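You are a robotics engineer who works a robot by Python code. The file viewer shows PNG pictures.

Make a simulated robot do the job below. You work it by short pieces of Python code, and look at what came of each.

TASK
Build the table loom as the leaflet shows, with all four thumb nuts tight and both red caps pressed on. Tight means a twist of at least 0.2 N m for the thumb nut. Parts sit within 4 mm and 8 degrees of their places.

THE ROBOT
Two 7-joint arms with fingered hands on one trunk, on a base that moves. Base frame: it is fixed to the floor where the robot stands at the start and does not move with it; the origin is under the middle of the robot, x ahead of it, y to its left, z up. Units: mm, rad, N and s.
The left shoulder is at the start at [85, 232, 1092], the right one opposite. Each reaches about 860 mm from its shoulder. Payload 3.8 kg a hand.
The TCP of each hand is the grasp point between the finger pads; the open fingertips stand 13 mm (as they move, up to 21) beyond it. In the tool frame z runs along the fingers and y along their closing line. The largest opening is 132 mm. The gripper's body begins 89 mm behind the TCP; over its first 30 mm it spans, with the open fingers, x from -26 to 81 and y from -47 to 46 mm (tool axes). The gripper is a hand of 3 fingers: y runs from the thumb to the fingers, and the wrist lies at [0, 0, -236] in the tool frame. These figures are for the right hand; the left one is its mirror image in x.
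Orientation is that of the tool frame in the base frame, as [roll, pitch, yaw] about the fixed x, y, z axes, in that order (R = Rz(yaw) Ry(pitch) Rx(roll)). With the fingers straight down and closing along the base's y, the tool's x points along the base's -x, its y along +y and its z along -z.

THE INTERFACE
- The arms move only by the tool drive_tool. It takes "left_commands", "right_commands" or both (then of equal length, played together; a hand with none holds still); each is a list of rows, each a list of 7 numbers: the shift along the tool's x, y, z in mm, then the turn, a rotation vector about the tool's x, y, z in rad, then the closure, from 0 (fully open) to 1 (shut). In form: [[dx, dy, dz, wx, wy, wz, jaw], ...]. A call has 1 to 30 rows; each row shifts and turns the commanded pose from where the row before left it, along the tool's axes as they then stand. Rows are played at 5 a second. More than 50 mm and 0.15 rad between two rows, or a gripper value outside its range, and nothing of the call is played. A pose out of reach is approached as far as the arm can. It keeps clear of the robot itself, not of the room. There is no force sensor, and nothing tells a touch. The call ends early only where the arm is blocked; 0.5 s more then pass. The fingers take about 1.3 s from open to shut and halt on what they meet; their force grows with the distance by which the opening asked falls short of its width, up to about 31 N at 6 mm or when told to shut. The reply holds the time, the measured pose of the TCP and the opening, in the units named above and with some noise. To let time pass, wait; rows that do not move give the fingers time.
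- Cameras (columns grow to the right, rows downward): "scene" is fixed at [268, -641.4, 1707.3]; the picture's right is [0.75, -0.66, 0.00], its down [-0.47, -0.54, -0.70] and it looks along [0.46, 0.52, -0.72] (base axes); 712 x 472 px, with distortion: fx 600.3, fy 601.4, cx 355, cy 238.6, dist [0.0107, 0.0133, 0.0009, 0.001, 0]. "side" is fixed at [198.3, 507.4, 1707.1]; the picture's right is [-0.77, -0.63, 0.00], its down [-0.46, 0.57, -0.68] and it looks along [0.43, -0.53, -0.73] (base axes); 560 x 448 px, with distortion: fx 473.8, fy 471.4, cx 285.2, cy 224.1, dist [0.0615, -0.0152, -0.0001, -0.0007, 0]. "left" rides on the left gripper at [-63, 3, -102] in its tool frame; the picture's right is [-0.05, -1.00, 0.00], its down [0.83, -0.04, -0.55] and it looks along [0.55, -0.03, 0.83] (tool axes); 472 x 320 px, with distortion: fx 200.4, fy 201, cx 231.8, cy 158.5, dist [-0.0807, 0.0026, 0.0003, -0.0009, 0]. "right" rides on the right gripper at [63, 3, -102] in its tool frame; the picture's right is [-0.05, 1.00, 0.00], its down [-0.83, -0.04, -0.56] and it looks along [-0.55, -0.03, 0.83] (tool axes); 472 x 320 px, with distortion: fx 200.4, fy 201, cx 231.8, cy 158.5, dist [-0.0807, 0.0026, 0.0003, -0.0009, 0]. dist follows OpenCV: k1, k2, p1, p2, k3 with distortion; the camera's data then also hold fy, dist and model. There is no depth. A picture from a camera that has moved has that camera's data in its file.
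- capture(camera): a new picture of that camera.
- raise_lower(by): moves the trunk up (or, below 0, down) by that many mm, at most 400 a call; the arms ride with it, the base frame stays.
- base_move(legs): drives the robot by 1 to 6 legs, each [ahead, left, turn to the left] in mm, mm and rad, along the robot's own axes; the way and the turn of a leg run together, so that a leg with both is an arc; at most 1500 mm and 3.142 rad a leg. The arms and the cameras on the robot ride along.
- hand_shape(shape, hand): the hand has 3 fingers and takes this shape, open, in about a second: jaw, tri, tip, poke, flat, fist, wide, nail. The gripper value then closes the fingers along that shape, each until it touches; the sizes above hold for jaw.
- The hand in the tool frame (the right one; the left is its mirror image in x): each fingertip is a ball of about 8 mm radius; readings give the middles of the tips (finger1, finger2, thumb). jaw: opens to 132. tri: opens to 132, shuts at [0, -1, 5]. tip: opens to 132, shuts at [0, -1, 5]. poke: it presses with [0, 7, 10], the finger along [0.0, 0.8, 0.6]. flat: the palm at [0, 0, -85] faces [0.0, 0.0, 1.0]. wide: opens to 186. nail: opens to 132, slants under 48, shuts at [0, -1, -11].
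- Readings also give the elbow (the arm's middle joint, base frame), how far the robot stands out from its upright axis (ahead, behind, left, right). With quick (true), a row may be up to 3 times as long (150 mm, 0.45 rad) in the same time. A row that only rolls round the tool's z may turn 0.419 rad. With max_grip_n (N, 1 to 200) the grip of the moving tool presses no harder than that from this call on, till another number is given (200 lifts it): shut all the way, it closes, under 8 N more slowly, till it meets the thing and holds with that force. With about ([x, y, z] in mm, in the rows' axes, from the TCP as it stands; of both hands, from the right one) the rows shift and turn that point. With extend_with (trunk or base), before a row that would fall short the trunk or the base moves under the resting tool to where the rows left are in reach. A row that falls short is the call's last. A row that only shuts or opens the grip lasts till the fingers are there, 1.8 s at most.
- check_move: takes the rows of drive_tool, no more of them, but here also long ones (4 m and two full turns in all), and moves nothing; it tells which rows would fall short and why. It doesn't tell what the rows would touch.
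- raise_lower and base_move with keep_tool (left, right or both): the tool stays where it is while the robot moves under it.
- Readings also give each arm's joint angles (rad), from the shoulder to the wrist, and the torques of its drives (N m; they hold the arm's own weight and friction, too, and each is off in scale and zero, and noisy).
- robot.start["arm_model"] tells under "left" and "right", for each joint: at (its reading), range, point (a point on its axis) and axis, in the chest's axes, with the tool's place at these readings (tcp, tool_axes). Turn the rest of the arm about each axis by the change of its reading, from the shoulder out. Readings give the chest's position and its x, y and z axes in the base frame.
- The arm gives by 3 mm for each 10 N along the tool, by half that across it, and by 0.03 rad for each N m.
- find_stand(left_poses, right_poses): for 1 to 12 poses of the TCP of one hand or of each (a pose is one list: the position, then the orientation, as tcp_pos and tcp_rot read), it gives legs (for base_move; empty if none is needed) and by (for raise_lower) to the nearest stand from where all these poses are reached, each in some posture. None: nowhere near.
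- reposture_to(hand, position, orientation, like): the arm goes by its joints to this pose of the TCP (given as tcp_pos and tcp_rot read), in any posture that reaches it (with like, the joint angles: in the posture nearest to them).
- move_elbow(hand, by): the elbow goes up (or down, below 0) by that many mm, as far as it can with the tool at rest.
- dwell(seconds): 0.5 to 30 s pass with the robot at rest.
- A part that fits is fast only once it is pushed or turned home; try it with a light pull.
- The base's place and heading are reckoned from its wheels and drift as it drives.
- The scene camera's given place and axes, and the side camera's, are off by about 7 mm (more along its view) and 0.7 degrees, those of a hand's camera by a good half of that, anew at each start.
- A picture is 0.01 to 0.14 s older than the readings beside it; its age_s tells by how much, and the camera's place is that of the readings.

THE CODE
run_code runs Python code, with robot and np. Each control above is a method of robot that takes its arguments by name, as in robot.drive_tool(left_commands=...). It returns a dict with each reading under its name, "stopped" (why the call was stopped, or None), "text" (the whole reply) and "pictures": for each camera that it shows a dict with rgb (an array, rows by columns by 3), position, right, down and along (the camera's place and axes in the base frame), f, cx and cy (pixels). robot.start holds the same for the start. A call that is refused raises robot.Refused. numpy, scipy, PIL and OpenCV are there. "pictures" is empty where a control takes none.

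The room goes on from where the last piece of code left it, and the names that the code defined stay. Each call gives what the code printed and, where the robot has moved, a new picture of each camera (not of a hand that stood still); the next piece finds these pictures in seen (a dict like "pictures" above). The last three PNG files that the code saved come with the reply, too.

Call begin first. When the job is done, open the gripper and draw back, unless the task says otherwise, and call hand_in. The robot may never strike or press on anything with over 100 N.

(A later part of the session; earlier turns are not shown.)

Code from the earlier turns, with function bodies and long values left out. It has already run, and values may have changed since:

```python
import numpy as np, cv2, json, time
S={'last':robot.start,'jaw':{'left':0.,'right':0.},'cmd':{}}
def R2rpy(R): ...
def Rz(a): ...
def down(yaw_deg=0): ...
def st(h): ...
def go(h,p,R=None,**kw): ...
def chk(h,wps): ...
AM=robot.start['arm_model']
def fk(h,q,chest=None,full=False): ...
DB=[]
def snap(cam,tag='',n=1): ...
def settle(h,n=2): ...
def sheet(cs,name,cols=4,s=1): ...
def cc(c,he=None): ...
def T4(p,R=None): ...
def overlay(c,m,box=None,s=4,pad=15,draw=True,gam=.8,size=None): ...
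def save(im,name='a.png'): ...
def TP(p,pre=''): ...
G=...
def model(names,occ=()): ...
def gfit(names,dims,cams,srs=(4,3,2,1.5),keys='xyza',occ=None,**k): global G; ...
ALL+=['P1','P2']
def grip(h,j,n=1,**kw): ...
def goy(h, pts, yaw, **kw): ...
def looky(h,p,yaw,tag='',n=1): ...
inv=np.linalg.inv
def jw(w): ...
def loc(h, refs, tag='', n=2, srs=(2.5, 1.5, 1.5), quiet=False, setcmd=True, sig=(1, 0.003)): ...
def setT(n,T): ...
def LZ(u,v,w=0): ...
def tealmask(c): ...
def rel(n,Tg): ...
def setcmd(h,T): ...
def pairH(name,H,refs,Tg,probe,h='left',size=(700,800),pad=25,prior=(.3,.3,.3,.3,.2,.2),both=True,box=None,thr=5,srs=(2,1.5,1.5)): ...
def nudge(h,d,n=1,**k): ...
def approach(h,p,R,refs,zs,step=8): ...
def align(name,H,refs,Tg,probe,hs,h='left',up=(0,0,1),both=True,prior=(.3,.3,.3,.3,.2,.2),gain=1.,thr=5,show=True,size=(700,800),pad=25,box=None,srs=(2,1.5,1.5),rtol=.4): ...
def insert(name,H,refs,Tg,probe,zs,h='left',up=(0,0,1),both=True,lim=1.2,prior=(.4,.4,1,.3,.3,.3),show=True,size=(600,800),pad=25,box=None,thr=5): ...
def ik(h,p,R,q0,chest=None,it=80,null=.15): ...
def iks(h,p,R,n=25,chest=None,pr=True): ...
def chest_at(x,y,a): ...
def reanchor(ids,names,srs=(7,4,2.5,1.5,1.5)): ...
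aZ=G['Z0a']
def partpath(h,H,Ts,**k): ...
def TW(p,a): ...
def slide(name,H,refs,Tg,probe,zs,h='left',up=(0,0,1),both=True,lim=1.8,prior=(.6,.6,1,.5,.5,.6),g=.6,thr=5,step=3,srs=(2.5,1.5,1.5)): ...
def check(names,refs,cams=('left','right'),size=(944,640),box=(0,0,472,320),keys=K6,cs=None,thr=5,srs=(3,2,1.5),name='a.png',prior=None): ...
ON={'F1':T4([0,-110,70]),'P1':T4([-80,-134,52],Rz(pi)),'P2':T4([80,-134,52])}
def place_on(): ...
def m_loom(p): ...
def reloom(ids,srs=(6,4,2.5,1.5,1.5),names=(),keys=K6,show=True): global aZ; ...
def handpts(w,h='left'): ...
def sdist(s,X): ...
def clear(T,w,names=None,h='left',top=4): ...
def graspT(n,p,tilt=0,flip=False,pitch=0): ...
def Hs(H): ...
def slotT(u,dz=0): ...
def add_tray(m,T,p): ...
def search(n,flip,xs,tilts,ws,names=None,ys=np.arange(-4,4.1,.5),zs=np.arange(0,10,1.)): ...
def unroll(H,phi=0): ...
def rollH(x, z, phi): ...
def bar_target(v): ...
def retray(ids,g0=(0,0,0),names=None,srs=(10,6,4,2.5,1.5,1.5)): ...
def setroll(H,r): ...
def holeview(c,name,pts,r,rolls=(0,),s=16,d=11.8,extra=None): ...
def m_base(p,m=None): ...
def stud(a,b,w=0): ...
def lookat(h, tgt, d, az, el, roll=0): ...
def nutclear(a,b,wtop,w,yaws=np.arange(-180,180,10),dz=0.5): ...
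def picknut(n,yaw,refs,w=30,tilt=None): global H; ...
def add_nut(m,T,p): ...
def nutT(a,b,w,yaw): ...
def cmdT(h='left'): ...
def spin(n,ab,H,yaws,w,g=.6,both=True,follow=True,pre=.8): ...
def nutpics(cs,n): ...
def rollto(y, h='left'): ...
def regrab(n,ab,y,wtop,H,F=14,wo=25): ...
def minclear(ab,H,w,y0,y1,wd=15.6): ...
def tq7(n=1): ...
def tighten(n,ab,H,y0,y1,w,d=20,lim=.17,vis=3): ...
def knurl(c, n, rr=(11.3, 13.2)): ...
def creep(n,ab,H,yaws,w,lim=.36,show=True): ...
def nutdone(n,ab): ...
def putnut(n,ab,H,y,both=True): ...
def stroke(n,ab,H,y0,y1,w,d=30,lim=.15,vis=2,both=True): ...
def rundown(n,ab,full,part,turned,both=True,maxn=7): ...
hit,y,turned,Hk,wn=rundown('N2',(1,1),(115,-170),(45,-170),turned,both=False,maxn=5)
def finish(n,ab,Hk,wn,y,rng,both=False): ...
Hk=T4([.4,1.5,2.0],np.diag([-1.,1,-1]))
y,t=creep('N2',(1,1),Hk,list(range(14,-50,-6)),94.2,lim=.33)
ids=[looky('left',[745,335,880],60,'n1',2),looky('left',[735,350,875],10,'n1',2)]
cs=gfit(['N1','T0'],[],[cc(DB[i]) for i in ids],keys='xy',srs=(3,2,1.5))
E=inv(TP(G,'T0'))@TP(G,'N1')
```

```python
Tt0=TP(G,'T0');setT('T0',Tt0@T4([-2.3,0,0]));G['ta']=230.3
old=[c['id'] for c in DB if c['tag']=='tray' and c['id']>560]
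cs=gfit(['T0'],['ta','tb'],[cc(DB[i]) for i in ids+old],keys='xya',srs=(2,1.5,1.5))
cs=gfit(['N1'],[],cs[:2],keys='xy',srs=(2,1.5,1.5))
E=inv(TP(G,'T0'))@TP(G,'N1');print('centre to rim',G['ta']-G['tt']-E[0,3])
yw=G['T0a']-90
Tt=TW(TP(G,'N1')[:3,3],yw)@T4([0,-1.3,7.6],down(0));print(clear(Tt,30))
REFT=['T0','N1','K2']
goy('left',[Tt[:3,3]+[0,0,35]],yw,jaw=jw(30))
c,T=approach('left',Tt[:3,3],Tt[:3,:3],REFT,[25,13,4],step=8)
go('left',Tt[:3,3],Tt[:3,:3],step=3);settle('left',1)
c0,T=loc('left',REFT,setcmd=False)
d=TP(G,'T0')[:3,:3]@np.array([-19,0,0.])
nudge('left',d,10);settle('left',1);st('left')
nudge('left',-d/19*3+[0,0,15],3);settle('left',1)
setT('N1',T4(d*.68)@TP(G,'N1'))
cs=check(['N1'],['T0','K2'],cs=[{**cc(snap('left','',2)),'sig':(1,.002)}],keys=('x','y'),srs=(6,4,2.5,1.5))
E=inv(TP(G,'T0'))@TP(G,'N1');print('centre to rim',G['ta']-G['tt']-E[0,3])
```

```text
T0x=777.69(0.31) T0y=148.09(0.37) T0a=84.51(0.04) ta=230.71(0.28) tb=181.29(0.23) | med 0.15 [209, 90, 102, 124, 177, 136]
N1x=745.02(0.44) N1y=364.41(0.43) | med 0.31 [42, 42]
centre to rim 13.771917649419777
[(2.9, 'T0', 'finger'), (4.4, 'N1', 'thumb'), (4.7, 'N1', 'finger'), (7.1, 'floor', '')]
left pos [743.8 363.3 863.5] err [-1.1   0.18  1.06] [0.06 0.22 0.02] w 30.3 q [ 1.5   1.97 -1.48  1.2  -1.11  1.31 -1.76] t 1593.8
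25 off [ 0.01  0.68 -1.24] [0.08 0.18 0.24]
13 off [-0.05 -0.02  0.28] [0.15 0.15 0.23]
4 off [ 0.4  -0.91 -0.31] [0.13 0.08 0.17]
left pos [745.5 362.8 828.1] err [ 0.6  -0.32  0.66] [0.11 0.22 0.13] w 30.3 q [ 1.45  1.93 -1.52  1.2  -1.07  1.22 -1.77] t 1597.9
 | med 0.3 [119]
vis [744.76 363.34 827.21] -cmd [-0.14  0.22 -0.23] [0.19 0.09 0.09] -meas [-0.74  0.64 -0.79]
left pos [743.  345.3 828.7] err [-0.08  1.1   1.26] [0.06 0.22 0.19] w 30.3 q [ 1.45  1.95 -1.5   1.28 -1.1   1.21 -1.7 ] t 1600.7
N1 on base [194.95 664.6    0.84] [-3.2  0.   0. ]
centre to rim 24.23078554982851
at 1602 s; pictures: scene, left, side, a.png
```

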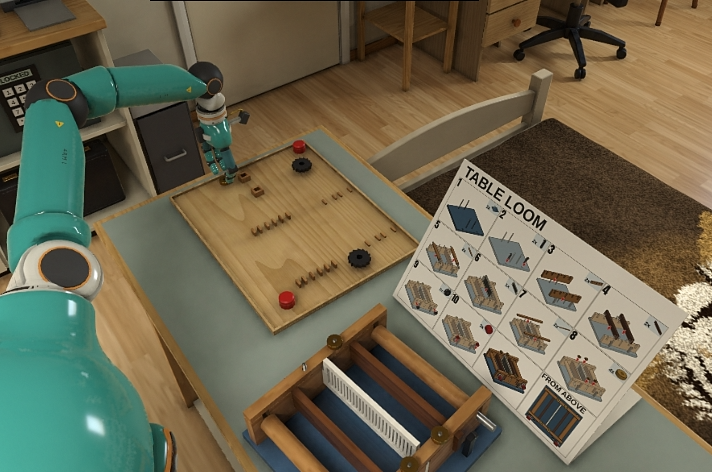

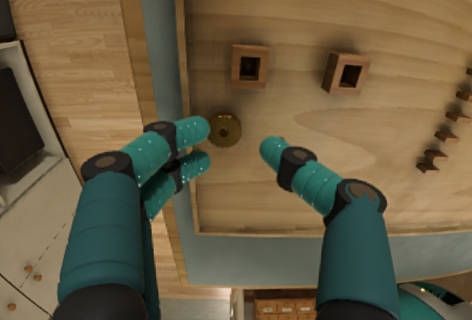

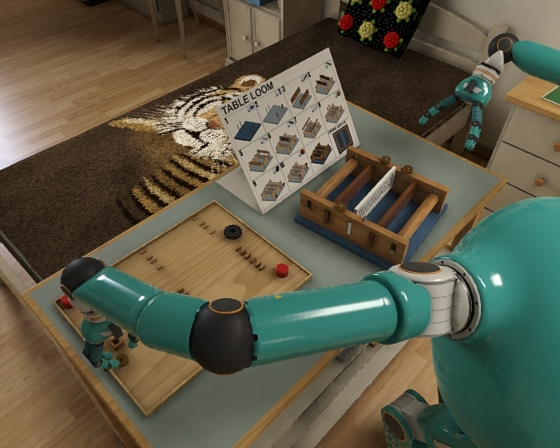

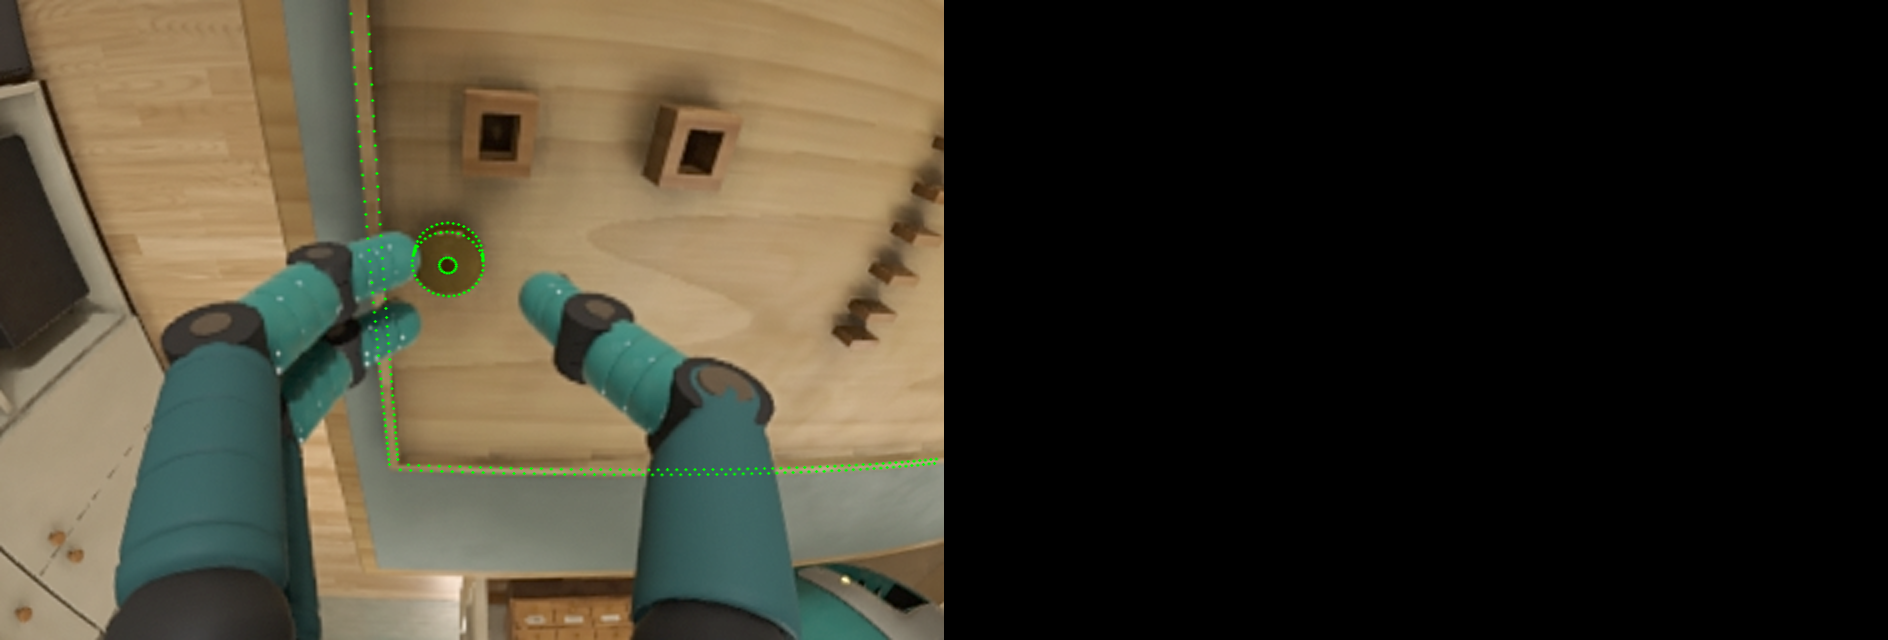

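```python
nudge('left',[0,0,20],2)
H=picknut('N1',115,['T0','W2','K2','W1'],w=26)
Hn,wn=putnut('N1',(-1,1),H,135,both=False);st('left')
```

```text
[(0.9, 'floor', ''), (1.9, 'N1', 'thumb'), (2.7, 'N1', 'finger'), (4.4, 'T0', 'thumb')]
left pos [745.6 354.2 869.1] err [-0.38 -0.28  2.86] [-0.12 -0.28 -0.09] w 24.4 q [ 1.35  1.97 -1.31  1.23 -1.1   1.31  0.37] t 1606.9
25 off [ 0.34  0.29 -0.16] [ 0.26 -0.12  0.19]
13 off [ 0.95 -0.07 -0.16] [ 0.15 -0.3   0.21]
4 off [-0.19 -0.22 -0.38] [-0.2   0.08  0.21]
left pos [745.7 354.5 822.1] err [-0.28  0.02  0.86] [-0.37  0.12  0.37] w 24.4 q [ 1.28  1.93 -1.36  1.22 -1.05  1.2   0.36] t 1611.3
 | med 0.19 [256]
vis [745.84 354.28 821.32] -cmd [-0.14 -0.19  0.08] [-0.21  0.06  0.21] -meas [ 0.14 -0.12 -0.78]
[-0.13  1.09  1.48 -0.15 -0.16 -0.21]
left pos [745.7 354.4 822. ] err [-0.28 -0.08  0.76] [-0.37  0.12  0.37] w 15.4 q [ 1.28  1.93 -1.36  1.22 -1.05  1.2   0.36] t 1613.1
[[-11.4, 15.9, 5.2], [12.4, 15.4, 4.3], [-0.1, -15.7, 4.1]]
N1x=743.43(0.27) N1y=353.70(0.29) N1z=843.57(0.53) N1a=115.02(0.01) N1ry=0.71(1.32) N1rx=-0.83(1.63) | med 0.19 [283]
[-0.15  1.98  1.21 -0.86  0.48 -0.19]
left pos [ 539.7 -209.4  970.5] err [-2.3   0.15  1.5 ] [-0.52  0.33  0.05] w 14.1 q [ 2.04  1.03 -1.05  2.13 -1.26  1.72  2.79] t 1619.6
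in hand [-0.11  2.31  1.14] at [  1.35   1.85 141.22]
scu=0.28(0.19) scv=-0.59(0.20) | med 0.2 [36]
stud was 0.8855813172683336 0.04266693405401574
124 err [[-0.56, -0.47, 0.33]] rot [-0.09 -0.29  0.01]
118 err [[0.21, -1.21, -0.28]] rot [-0.08 -0.3   0.03]
113 err [[0.26, 0.31, -0.17]] rot [-0.13 -0.26  0.01]
110.5 err [[0.2, 0.3, 0.7]] rot [-0.1 -0.2  0. ] slip [-0.   0.1 -0.2] tq [13.71, 3.29, 5.29] cam2 [ 494.3 -169.2 1034.3]
108 err [[-0.1, 0.2, 0.1]] rot [-0.1 -0.2 -0. ] slip [-0.1  0.  -0.2] tq [13.53, 3.23, 5.02] cam2 [ 494.4 -169.4 1031.1]
105 err [[-0.1, 0.4, 1.1]] rot [-0.1 -0.3 -0. ] slip [ 0.1  0.2 -0.4] tq [13.49, 3.54, 4.94] cam2 [ 494.4 -169.4 1028.9]
102 err [[-0.4, 0.5, -0.1]] rot [-0.1 -0.3  0. ] slip [ 0.   0.3 -0.2] tq [13.82, 4.25, 5.56] cam2 [ 494.6 -169.6 1025. ]
99.5 err [[-0.1, 0.1, -0.4]] rot [-0.1 -0.3  0. ] slip [-0.   0.3 -0. ] tq [14.44, 4.09, 5.26] cam2 [ 494.7 -169.3 1022.3]
nut [-0.2   0.17 99.07] in hand [-0.14  2.6   1.1 ]
left pos [ 543.2 -207.8  918.4] err [-0.16  0.57 -1.25] [ 0.26  0.07 -0.07] w 11.2 q [ 1.97  1.03 -1.15  2.16 -1.37  1.65  2.78] t 1629.7
at 1630 s; pictures: scene, left, side, a.png
```

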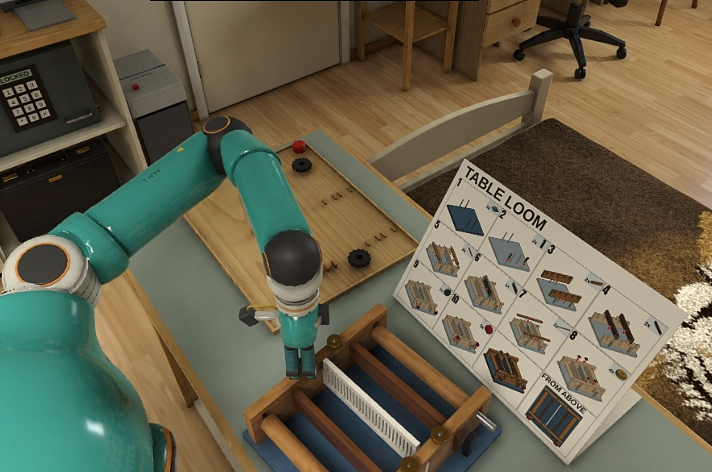

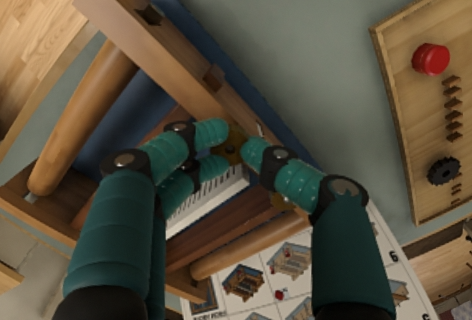

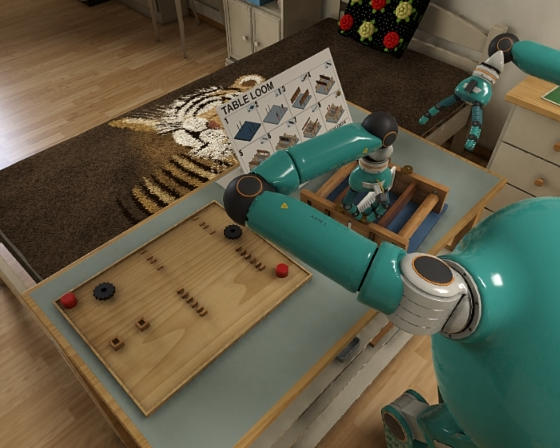

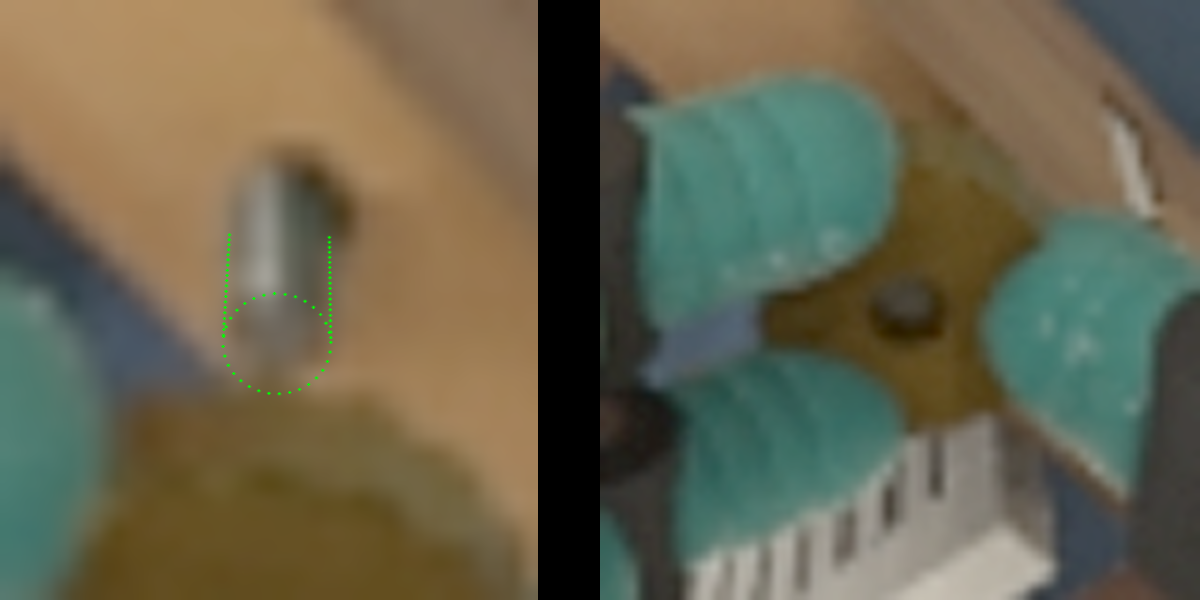

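```python
def rundown(n,ab,full,part,turned,both=True,maxn=7):
    for i in range(maxn):
        wn=max(94.3,98.2-turned/360)
        rng=full if wn>95.9 else part
        tcp=max(98.8,wn+1.2) if wn>95.9 else max(96.6,wn+1.8)
        Hk=T4([.4,1.5,tcp-wn],np.diag([-1.,1,-1]))
        cs,wt=regrab(n,ab,rng[0],wn,Hk,F=16 if wn>95 else 22,both=both)
        hit,y=stroke(n,ab,Hk,rng[0],rng[1],wn-(.15 if turned else 1.),d=30 if wn>95 else 22,both=both);turned+=rng[0]-y
        print('turned',turned,np.array(S['last']['left_fingertips'])[:,1])
        if hit: break
    return hit,y,turned,Hk,wn
hit,y,turned,Hk,wn=rundown('N1',(-1,1),(135,-175),(135,-50),0,both=False,maxn=3)
```

```text
open: nut [-0.09 -0.09 98.79] inhand [0.47 2.13 0.91]
stroke 135..-175 tq [-0.03, -0.02, -0.1, -0.05, -0.08, -0.1, -0.08, -0.02, -0.02, -0.07, -0.04] tcp [98.5 97.8 98.7 98.1 98.3] nut [-0.4 -0.1 97.4] q7 -2.609
turned 310.0 [ 14.3  14.9 -15.6]
open: nut [ 0.1   0.13 97.27] inhand [0.14 1.24 2.24]
stroke 135..-175 tq [-0.04, -0.03, -0.04, -0.04, -0.06, -0.07, -0.02, -0.11, -0.05, -0.03, -0.03] tcp [98.3 98.  98.4 98.3 98.7] nut [-0.3 -0.  96.6] q7 -2.62
turned 620.0 [ 15.5  13.8 -16.1]
open: nut [ 0.05  0.12 96.01] inhand [0.96 1.28 1.95]
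stroke 135..-175 tq [0.0, -0.07, -0.03, -0.05, -0.06, -0.07, -0.04, -0.06, -0.09, -0.07, -0.05] tcp [97.3 97.1 98.2 97.9 97.9] nut [-0.6 -0.1 95.7] q7 -2.628
turned 930.0 [ 14.1  14.8 -16.4]
at 1702 s; pictures: scene, left, side
```

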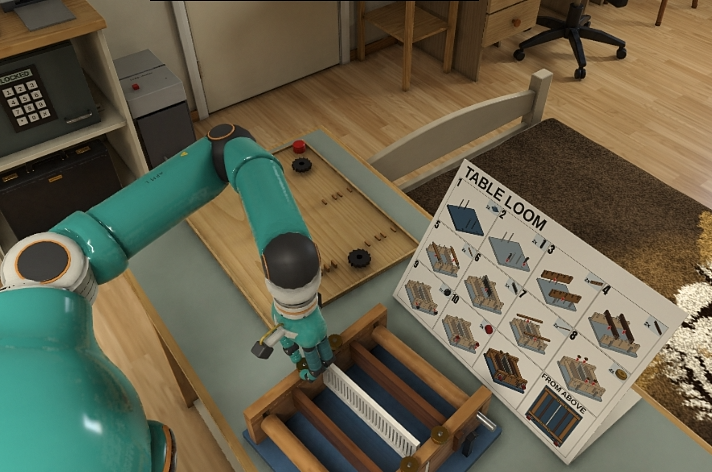

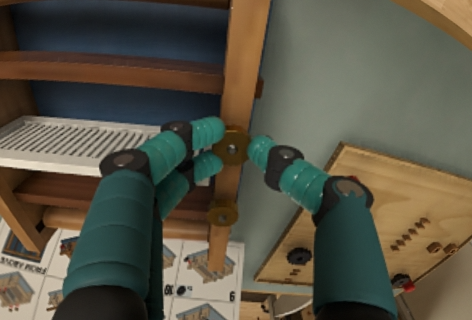

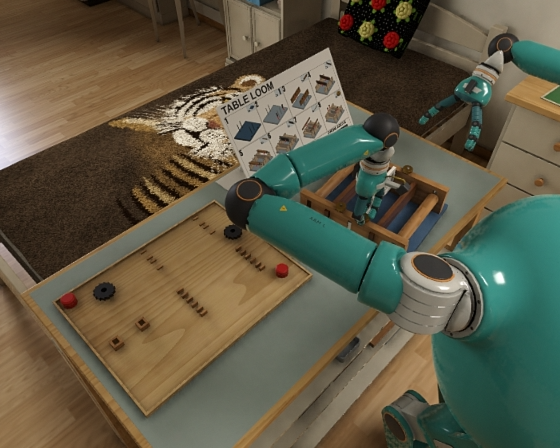

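```python
hit,y,turned,Hk,wn=rundown('N1',(-1,1),(135,-175),(135,-50),turned,both=False,maxn=5)
if hit: print(finish('N1',(-1,1),Hk,wn,y,(135,-50)))
```

```text
open: nut [-0.03  0.13 95.37] inhand [0.49 1.15 1.85]
stroke 135..-50 tq [-0.03, -0.07, -0.05, -0.07, -0.06, -0.04, -0.03] tcp [96.2 96.2 96.6] nut [-0.7 -0.3 94.8] q7 -0.471
turned 1115.0 [ 14.2  13.6 -15.5]
open: nut [-0.22 -0.   94.54] inhand [-0.57  1.12  2.37]
stroke 135..-50 tq [-0.09, -0.02, -0.05, -0.03, -0.07, -0.06, -0.05] tcp [95.8 95.4 95.8] nut [-1.  -0.7 93.7] q7 -0.469
turned 1300.0 [ 14.5  13.  -16.2]
open: nut [-0.1   0.03 94.14] inhand [0.49 1.61 2.19]
stroke 135..-50 tq [-0.07, -0.02, -0.06, -0.03, -0.05, -0.06, -0.07, -0.08, -0.1] tcp [95.7 95.1 95.7 95.9] nut [-0.4 -0.4 93.9] q7 -0.476
turned 1485.0 [ 14.4  13.5 -15.6]
open: nut [ 0.08  0.13 93.88] inhand [0.68 2.   2.24]
stroke 135..93 tq [-0.1, -0.19] tcp [96.1] nut [ 0.1 -0.3 94. ] q7 2.002
turned 1526.111111111111 [ 14.7  14.9 -15. ]
83 tq -0.21 -0.22 lag -0.26 inhand [0.6 1.8 1.9] tcp w 95.7 clear [(0.3, 'C1', 'thumb')] [14.5, 14.0, -15.0]
73 tq -0.28 -0.22 lag -0.05 inhand [0.6 1.9 2. ] tcp w 95.8 clear [(0.2, 'C1', 'thumb')] [14.5, 14.0, -15.0]
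63 tq -0.3 -0.29 lag -0.11 inhand [0.6 1.9 1.8] tcp w 95.5 clear [(0.0, 'C1', 'finger')] [14.5, 14.0, -15.0]
53 tq -0.3 -0.26 lag 0.02 inhand [0.6 2.  1.8] tcp w 95.5 clear [(0.1, 'C1', 'finger')] [14.5, 14.0, -15.0]
43 tq -0.36 -0.33 lag 0.23 inhand [0.5 2.  1.7] tcp w 95.6 clear [(0.1, 'C1', 'finger')] [14.5, 14.0, -15.0]
33 tq -0.25 -0.30 lag 0.79 inhand [-0.2  2.5  1.7] tcp w 95.7 clear [(0.2, 'C1', 'finger')] [15.3, 14.0, -15.0]
23 tq -0.36 -0.33 lag 0.72 inhand [-0.3  2.7  1.7] tcp w 95.4 clear [(-0.0, 'C1', 'finger')] [15.3, 14.0, -15.0]
13 tq -0.47 -0.31 lag 0.70 inhand [-0.3  2.7  1.5] tcp w 96.0 clear [(0.7, 'C1', 'finger')] [15.3, 14.0, -15.0]
3 tq -0.45 -0.41 lag 0.86 inhand [-0.1  2.6  1.9] tcp w 96.7 clear [(2.0, 'C1', 'finger')] [15.3, 14.0, -15.0]
True
at 1784 s; pictures: scene, left, side, a.png
```

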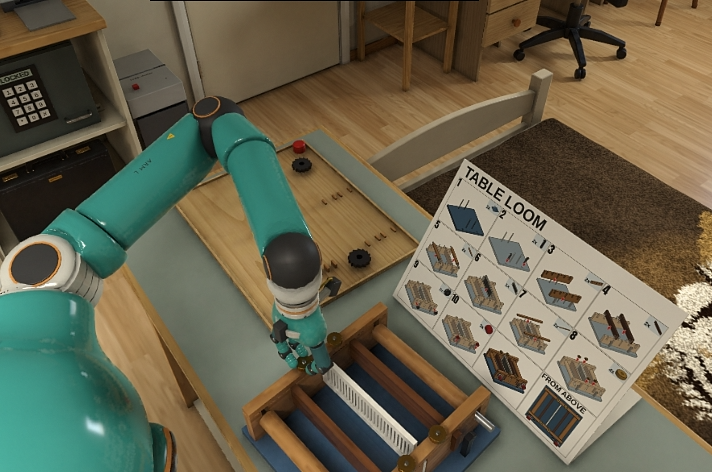

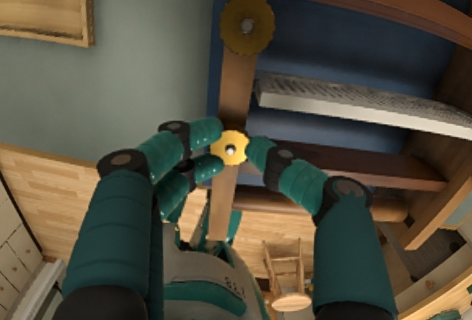

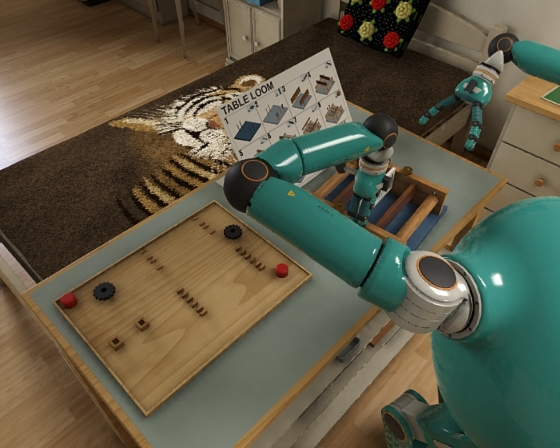

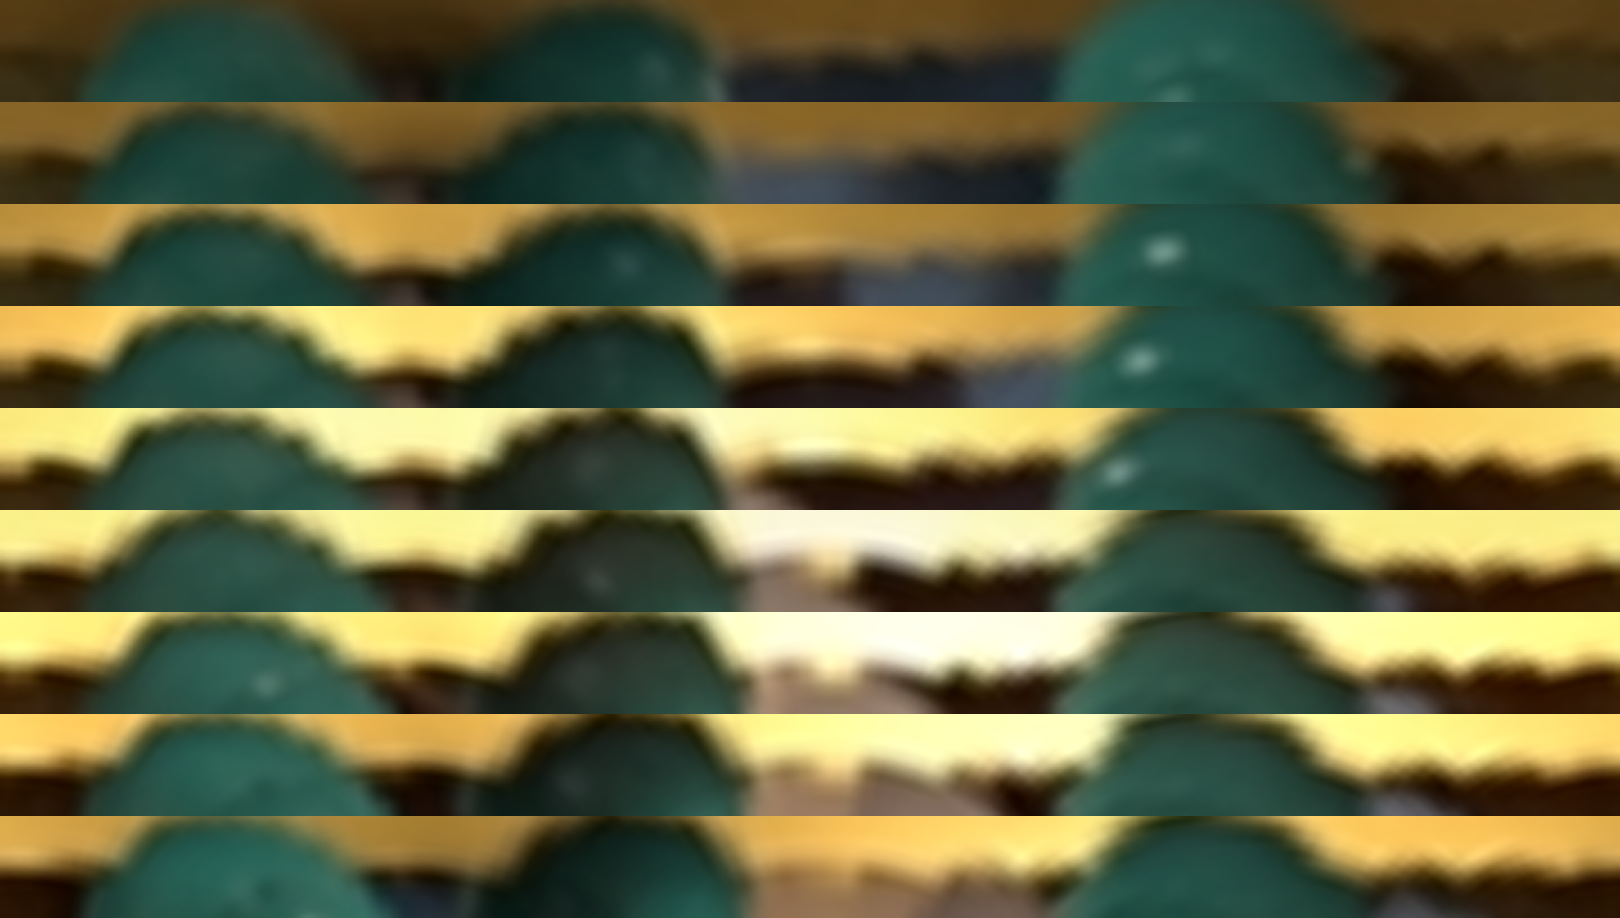

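```python
nutdone('N1',(-1,1));settle('left',1)
ids=[snap('left','',2)['id'],snap('right','',2)['id'],looky('left',LZ(0,60,140),-87,'loom',2),looky('left',LZ(0,-60,140),-30,'loom',2),looky('left',LZ(0,-70,140),92,'loom',2)]
z0=np.array([G['Z0x'],G['Z0y'],G['Z0a']])
cs=reloom(ids,srs=(8,5,3,2,1.5),names=['N1','N2','N3','N4'],keys=('x','y','z'));print(np.array([G['Z0x'],G['Z0y'],G['Z0a']])-z0)
```

```text
Z0x=578.50(0.22) Z0y=-314.52(0.25) Z0a=1.26(0.03) | med 0.35 [504, 1011, 372, 630, 290]
N1 on base [-32.12 109.67  94.58] [0. 0. 0.]
N2 on base [ 32.06 109.42  95.6 ] [0. 0. 0.]
N3 on base [ -32.19 -110.26   94.97] [0. 0. 0.]
N4 on base [  31.52 -110.     94.74] [0. 0. 0.]
[ 0.84  3.68 -1.13]
at 1798 s; pictures: scene, left, side, a.png
```

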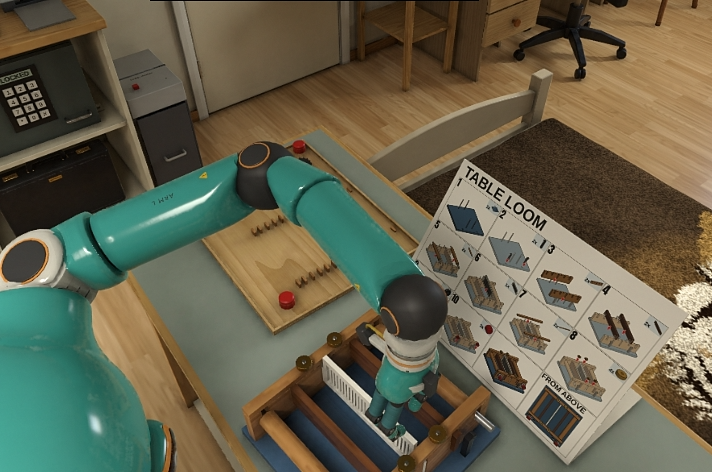

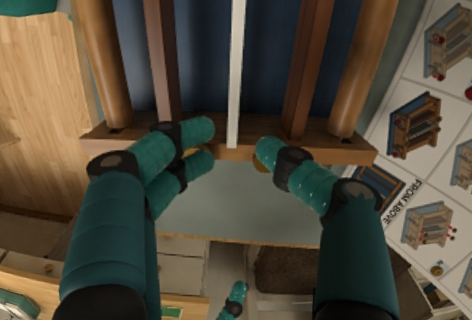

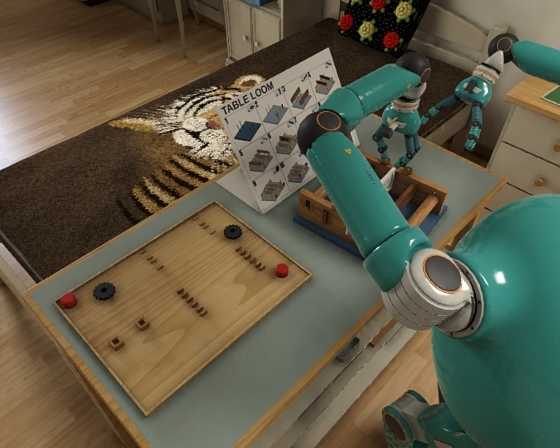

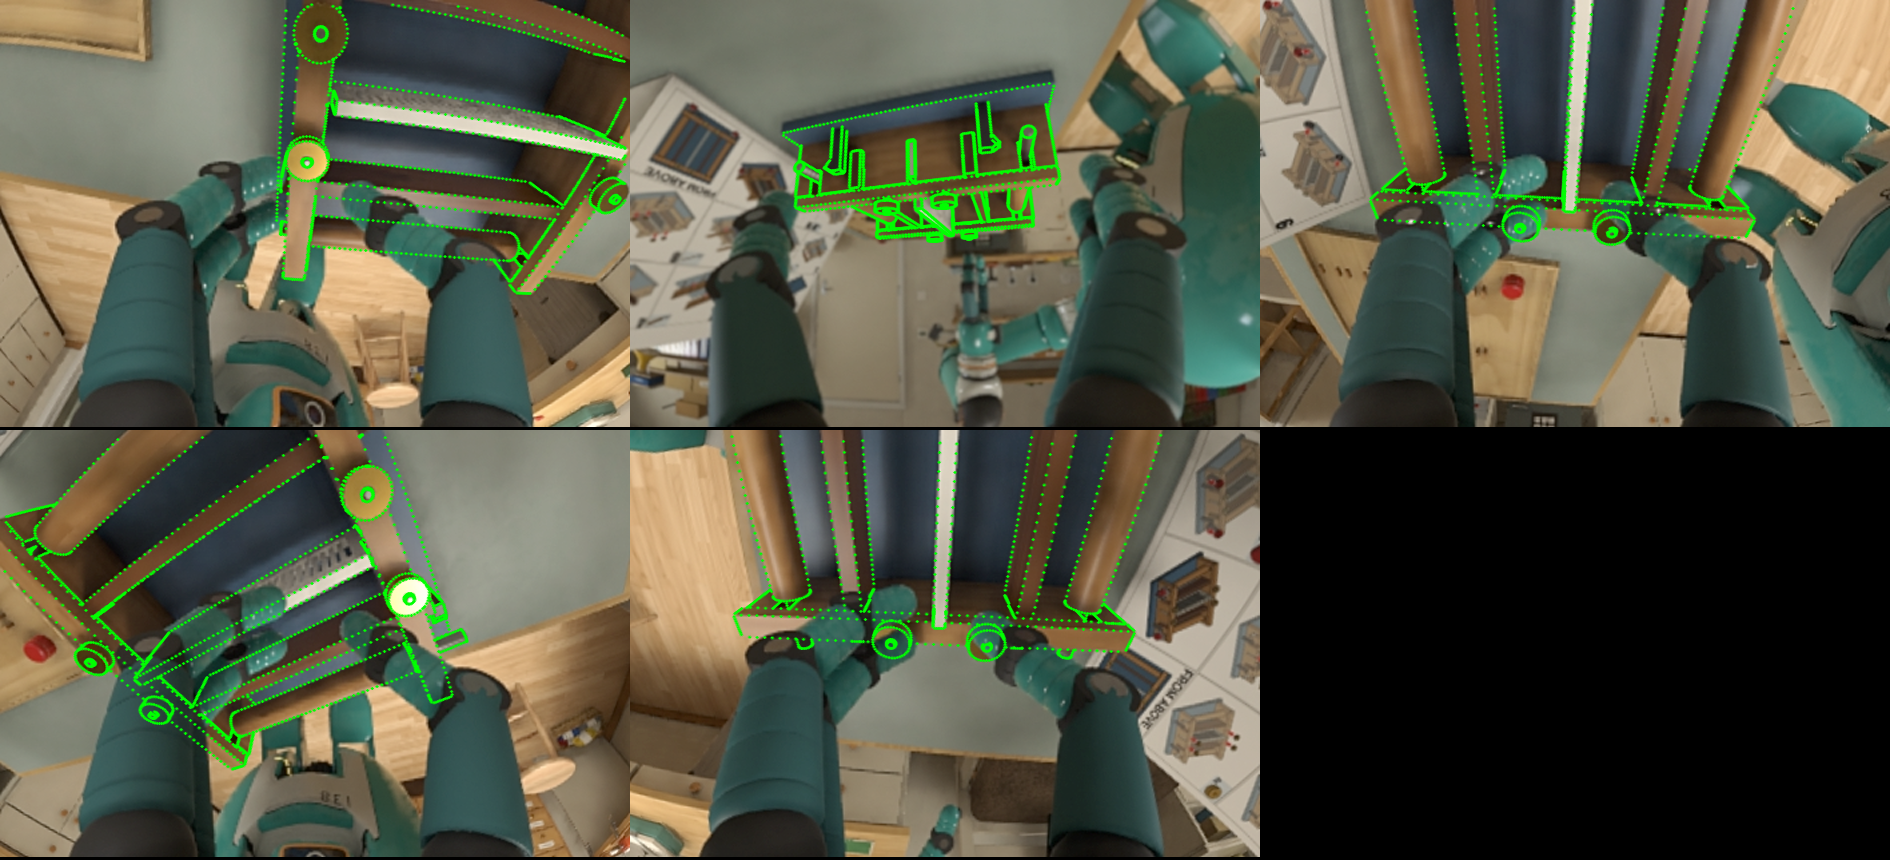

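```python
def recheck(n,ab,y0,both):
    Hk=T4([.4,1.5,2.2],np.diag([-1.,1,-1]))
    ALL.remove(n);ON.pop(n)
    goy('left',[nutT(*ab,135,0)[:3,3]],y0+aZ,jaw=jw(25));nudge('left',[0,0,-38],4)
    cs,wt=regrab(n,ab,y0,94.5,Hk,F=24,both=both);grip('left',1,1,max_grip_n=31)
    y,t=creep(n,ab,Hk,list(range(y0-5,y0-60,-5)),94.4,lim=.3)
    nutdone(n,ab)
recheck('N2',(1,1),15,False)
recheck('N4',(1,-1),12,True)
```

```text
left pos [ 608.6 -206.   953.5] err [ 0.12 -1.61 -0.5 ] [ 0.13  0.1  -0.24] w 24.7 q [ 2.06  1.09 -1.2   1.96 -1.32  1.66  0.42] t 1800.4
open: nut [-0.21  0.18 95.06] inhand [0.72 1.75 1.85]
10 tq -0.11 -0.12 lag -0.48 inhand [0.7 1.8 1.6] tcp w 96.1 clear [(0.7, 'C1', 'finger')] [12.4, 13.3, -15.0]
5 tq -0.26 -0.27 lag -0.09 inhand [0.6 1.7 1.6] tcp w 96.4 clear [(1.1, 'C1', 'finger')] [12.4, 13.3, -15.0]
0 tq -0.34 -0.30 lag 0.15 inhand [0.5 1.7 1.8] tcp w 96.5 clear [(1.6, 'C1', 'finger')] [14.6, 13.3, -15.0]
-5 tq -0.34 -0.33 lag -0.03 inhand [0.5 1.8 1.9] tcp w 96.6 clear [(1.4, 'C1', 'finger')] [14.6, 13.3, -15.0]
left pos [ 610.6 -420.3  953.7] err [-1.63  2.9  -0.3 ] [ 0.2   0.05 -0.5 ] w 25.1 q [ 2.21  0.41 -1.27  1.16 -1.42  1.69  0.24] t 1816.0
open: nut [ 0.42 -0.59 94.97] inhand [0.64 0.95 1.09]
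7 tq -0.3 -0.30 lag 0.40 inhand [0.8 0.8 1.3] tcp w 95.5 clear [(1.0, 'C2', 'finger')] [12.7, 13.9, -16.1]
2 tq -0.38 -0.35 lag 0.45 inhand [0.8 0.9 1.6] tcp w 95.9 clear [(1.8, 'C2', 'finger')] [13.9, 14.0, -16.1]
at 1828 s; pictures: scene, left, side, a.png
```

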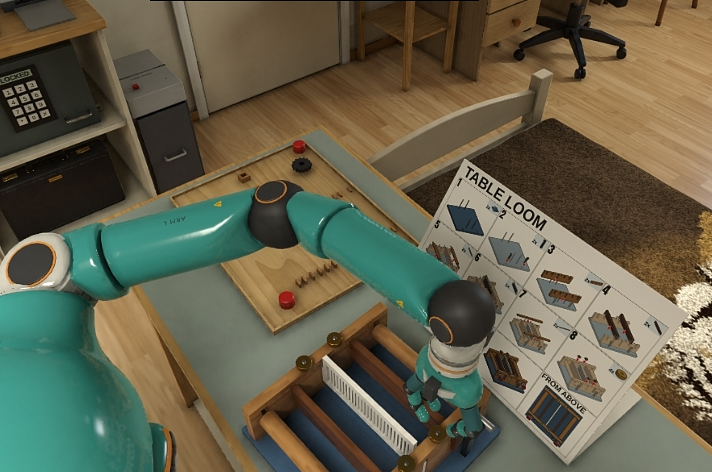

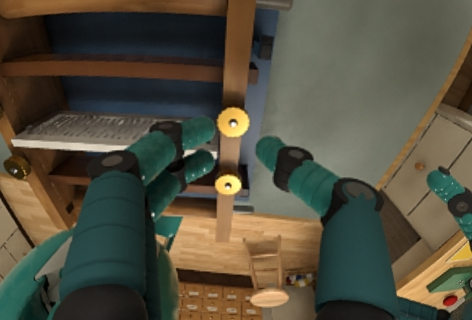

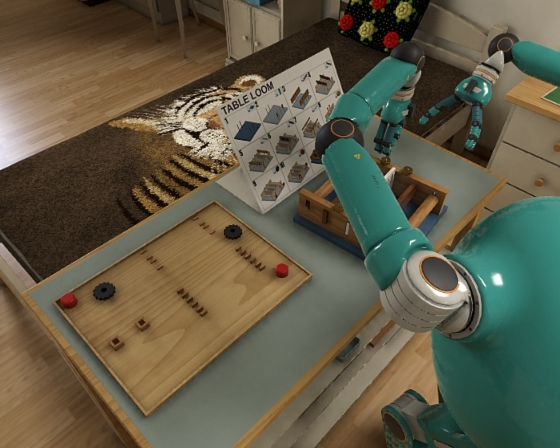

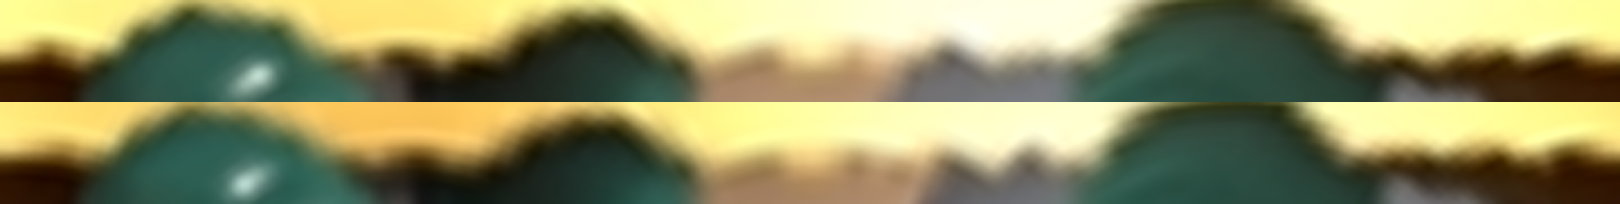

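```python
def axR(roll=0):
    # right tool pointing along +v, camera on top
    return TP(G,'Z0')[:3,:3]@np.array([[0,1,0],[0,0,1],[1,0,0.]])@Rz(np.radians(roll))
print(axR(),np.linalg.det(axR()))
def pose(p,R): return [*map(float,p),*map(float,R2rpy(R))]
RP=[pose(LZ(u,v,46),axR()) for u in(-118,118) for v in(-135,-200)]+[pose([560,-540,822],down(90))]
LP=[pose(LZ(u,135,50),down(90)) for u in(-118,118)]+[pose(LZ(u,-130,120),down(0)) for u in(-118,118)]
r=robot.find_stand(right_poses=RP);print(r['text'])
r=robot.find_stand(right_poses=RP,left_poses=LP);print(r['text'])
print(S['last']['text'])
```

```text
[[ 0.    1.   -0.02]
 [ 0.    0.02  1.  ]
 [ 1.    0.    0.  ]] 1.0
code175:6: UserWarning: Gimbal lock detected. Setting third angle to zero since it is not possible to uniquely determine all angles.
  RP=[pose(LZ(u,v,46),axR()) for u in(-118,118) for v in(-135,-200)]+[pose([560,-540,822],down(90))]
legs: [[75.0, -225.0, 0.0], [0.0, 0.0, 0.262]]
by: -100.0
legs: [[75.0, -225.0, 0.0], [0.0, 0.0, 0.262]]
by: -100.0
clock: 1827.7
left_tcp_pos: [613.4, -424.4, 956.1]
left_tcp_rot: [3.139, 0.0, -3.09]
left_gripper_width: 25.0
left_shape: jaw
left_fingertips: [[-12.1, 20.0, 4.5], [11.7, 20.6, 4.9], [0.4, -21.1, 3.0]]
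left_joint angles: [2.213, 0.4, -1.264, 1.115, -1.426, 1.7, 0.051]
left_joint torques: [18.7, 4.76, 5.12, -0.38, 0.03, 0.02, -0.1]
left_elbow: [583.0, -132.6, 1152.6]
right_tcp_pos: [528.0, -572.6, 954.4]
right_tcp_rot: [-3.141, 0.728, -1.743]
right_gripper_width: 132.0
right_shape: jaw
right_fingertips: [[12.3, 73.9, 5.5], [-12.2, 73.8, 4.5], [0.1, -75.4, 4.2]]
right_joint angles: [1.463, 1.487, -0.812, 1.564, 2.318, -1.485, -2.859]
right_joint torques: [12.56, 7.09, 5.97, -0.6, 0.46, -0.12, -0.07]
right_elbow: [205.3, -727.4, 1095.0]
left joints allow a turn about the tool's z of: [2.967, -2.967]
trunk travel left (down, up): [-375.0, 106.0]
robot x, y, heading: [144.8, -156.6, -0.357]
stands out: [613.0, 280.0, 303.0, 578.0]
chest position: [186.0, -171.8, 1078.1]
chest axes: [[0.8395, -0.313, -0.4442], [0.3493, 0.937, 0.0], [0.4162, -0.1552, 0.8959]]
at 1828 s; pictures: scene, side
```

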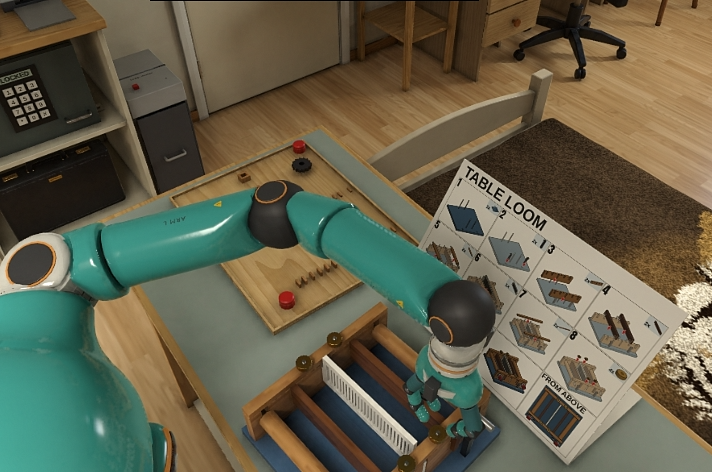

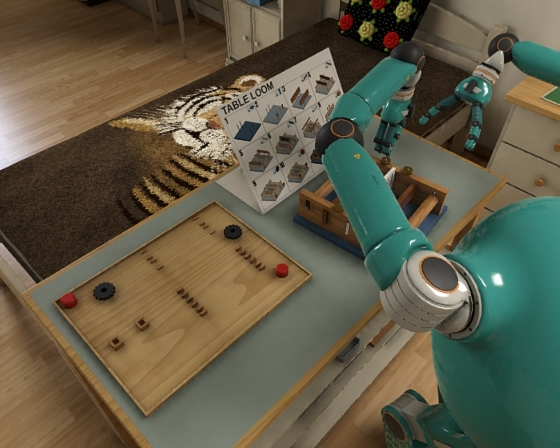

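```python
r=S['last'];bx=np.array(r['robot x, y, heading']);cp0=np.array(r['chest position']);cR0=np.array(r['chest axes']).T
print(np.array(AM['right']['range']).T, fk('right',r['right_joint angles'],full=True)[2][[0,1,3,5]],fk('left',r['left_joint angles'],full=True)[2][[0,1,3,5]])
rng=np.random.default_rng(1)
def best(h,p,R,ch,seeds):
    o=[ik(h,p,R,q,ch,it=50) for q in seeds];o=[x for x in o if x[1]]
    return max(o,key=lambda x:x[2]) if o else (None,False,-1,np.zeros(3))
ch=chest_at(136,-394,-.095);ch=(ch[0]+[0,0,-60],ch[1])
for u in(-118,118):
    print(u);iks('right',LZ(u,-150,46),axR(),n=14,chest=ch)
```

```text
[[-1.15 -0.4  -2.57  0.03 -2.86 -2.01 -3.  ]
 [ 2.97  2.57  2.57  2.51  2.86  2.01  3.  ]] [[ 142.05 -341.   1069.22]
 [ 144.09 -409.73 1075.8 ]
 [ 204.54 -727.19 1094.11]
 [ 501.23 -728.39 1131.67]] [[ 263.53  -15.12 1069.22]
 [ 310.96   30.57 1089.85]
 [ 585.04 -130.86 1150.28]
 [ 615.15 -425.43 1191.99]]
-118
  q [ 0.48  0.5   0.    2.24  1.94 -1.27  0.62] margin 0.27 elbow [ 221. -787.  720.]
  q [ 0.49  0.67 -0.1   2.24 -1.1   1.11 -2.6 ] margin 0.27 elbow [ 225. -830.  747.]
  q [ 0.56  0.98 -0.32  2.24  2.32 -0.82  0.31] margin 0.27 elbow [ 246. -896.  816.]
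  q [ 0.94  1.37 -0.89  2.26 -0.1   0.59  2.76] margin 0.24 elbow [ 299. -938.  939.]
  q [ 1.64  1.47 -1.76  2.28  0.51  0.67  2.13] margin 0.24 elbow [ 354. -924. 1031.]
  q [ 1.34  1.47 -1.39  2.28  0.3   0.61  2.35] margin 0.24 elbow [ 332. -934.  997.]
  q [-0.94  2.5   0.75  2.14  0.89  0.93  1.86] margin 0.07 elbow [ 379. -868. 1098.]
118
  q [ 1.14  0.55 -0.23  1.28  2.13 -1.33  0.28] margin 0.68 elbow [ 418. -762.  809.]
  q [ 1.98  0.94 -2.05  1.3  -2.44 -1.17 -0.73] margin 0.42 elbow [ 484. -798. 1039.]
  q [ 1.78  0.99 -1.68  1.3   0.4   1.07  2.59] margin 0.41 elbow [ 468. -822.  999.]
  q [ 1.13  0.36  0.04  1.28 -1.28  1.51 -2.78] margin 0.22 elbow [ 417. -714.  786.]
at 1828 s; pictures: none, as the robot has not moved
```

```python
SD=[[1.34,1.47,-1.39,2.28,.3,.61,2.35],[1.9,.94,-2.,1.3,-2.44,-1.17,-.73],[1.78,.99,-1.68,1.3,.4,1.07,2.3],[1.5,1.4,-1.3,1.9,2.6,-.8,0.]]
SDd=[[1.5,1.5,-.9,1.6,2.3,-1.45,-2.6],[1.5,1.5,-.9,1.6,-.9,1.45,.4]]
SL=[[2.2,.8,-1.3,1.5,-1.4,1.6,0.]]
def mg(h,p,R,ch,sd,zmin=900):
    o=[ik(h,p,R,q,ch,it=40,null=.08) for q in sd];o=[x for x in o if x[1] and x[3][2]>zmin]
    return round(max(x[2] for x in o),2) if o else -1
for y in(-300,-350,-400):
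  for a in(-.36,-.1,.15):
    x=405+(y+180)*.082-262;ch=chest_at(x,y,a)
    print(round(x),y,a,'R',[mg('right',LZ(u,v,46),axR(),ch,SD) for u in(-118,118) for v in(-135,-215)],'Rpick',[mg('right',np.array(p),down(90),ch,SDd) for p in([470,-520,822],[590,-520,822])],
      'L',[mg('left',LZ(u,v,w),down(0),ch,SL) for u,v,w in((-118,-75,48),(118,-75,48),(118,-150,120),(-118,-150,120),(118,135,60),(-118,135,60))])
```

```text
133 -300 -0.36 R [np.float64(0.66), np.float64(0.64), np.float64(0.16), -1] Rpick [np.float64(0.32), np.float64(0.52)] L [np.float64(0.27), np.float64(0.53), np.float64(0.42), np.float64(0.51), np.float64(0.55), -1]
133 -300 -0.1 R [np.float64(0.46), np.float64(0.62), np.float64(0.48), np.float64(0.43)] Rpick [np.float64(0.09), np.float64(0.53)] L [np.float64(0.5), np.float64(0.51), np.float64(0.38), np.float64(0.5), np.float64(0.51), -1]
133 -300 0.15 R [np.float64(0.34), np.float64(0.52), np.float64(0.62), np.float64(0.5)] Rpick [-1, np.float64(0.31)] L [np.float64(0.59), np.float64(0.44), -1, np.float64(0.49), np.float64(0.5), np.float64(0.18)]
129 -350 -0.36 R [np.float64(0.62), np.float64(0.66), np.float64(0.38), -1] Rpick [np.float64(0.37), np.float64(0.53)] L [np.float64(0.12), np.float64(0.54), np.float64(0.43), np.float64(0.4), np.float64(0.57), -1]
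129 -350 -0.1 R [np.float64(0.41), np.float64(0.53), np.float64(0.5), np.float64(0.46)] Rpick [np.float64(0.13), np.float64(0.53)] L [np.float64(0.35), np.float64(0.52), np.float64(0.4), np.float64(0.51), np.float64(0.51), -1]
129 -350 0.15 R [np.float64(0.28), np.float64(0.41), np.float64(0.64), np.float64(0.6)] Rpick [-1, np.float64(0.34)] L [np.float64(0.57), np.float64(0.49), -1, np.float64(0.5), np.float64(0.49), np.float64(0.13)]
125 -400 -0.36 R [np.float64(0.6), np.float64(0.67), np.float64(0.4), -1] Rpick [np.float64(0.44), np.float64(0.53)] L [-1, np.float64(0.54), np.float64(0.43), np.float64(0.25), np.float64(0.59), -1]
125 -400 -0.1 R [np.float64(0.39), np.float64(0.46), np.float64(0.51), np.float64(0.47)] Rpick [np.float64(0.2), np.float64(0.53)] L [np.float64(0.22), np.float64(0.52), np.float64(0.41), np.float64(0.48), np.float64(0.52), -1]
125 -400 0.15 R [np.float64(0.26), np.float64(0.33), np.float64(0.65), np.float64(0.61)] Rpick [-1, np.float64(0.4)] L [np.float64(0.45), np.float64(0.5), np.float64(0.36), np.float64(0.51), np.float64(0.49), np.float64(0.11)]
at 1828 s; pictures: none, as the robot has not moved
```

```python
c=snap('side','floor',4);c2=snap('scene','floor',4)
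save(np.hstack([cv2.resize((255*(c['rgb']/255.)**.6).astype(np.uint8),None,fx=1.9,fy=1.9,interpolation=cv2.INTER_CUBIC)[:850],]),'a.png')
go('right',[420,-640,1000],S['cmd']['right'][1])
p,R=lookat('right',[330,-560,300],800,80,70);print(p,R[:,2]);chk('right',[(p,R)])
settle('right',1);c3=snap('right','floor',4)
save(cv2.resize((255*(c3['rgb']/255.)**.6).astype(np.uint8),None,fx=2.5,fy=2.5,interpolation=cv2.INTER_CUBIC),'b.png')
```

```text
right pos [ 422.4 -641.1 1001.8] err [ 2.4 -1.1  1.8] [-0.29  0.03 -0.  ] w 132.0 q [ 0.9   1.76 -0.26  1.58  2.48 -1.66 -3.01] t 1829.0
[ 291.72 -792.79  936.93] [-0.03 -0.23 -0.97]
right hand would fall short: row 1 (row 1: joint 6, 7 at its end (1 is at the shoulder); short by 50.0 mm and 0.227 rad; another posture of the arm reaches the last pose; with extend_with the robot looks for a place from which the rows are in reach)
right fingertips at the last pose, as now bent (base frame): [[218.0, -798.0, 936.0], [221.0, -775.0, 930.0], [368.0, -804.0, 933.0]]
at 1829 s; pictures: scene, right, side, a.png, b.png
```

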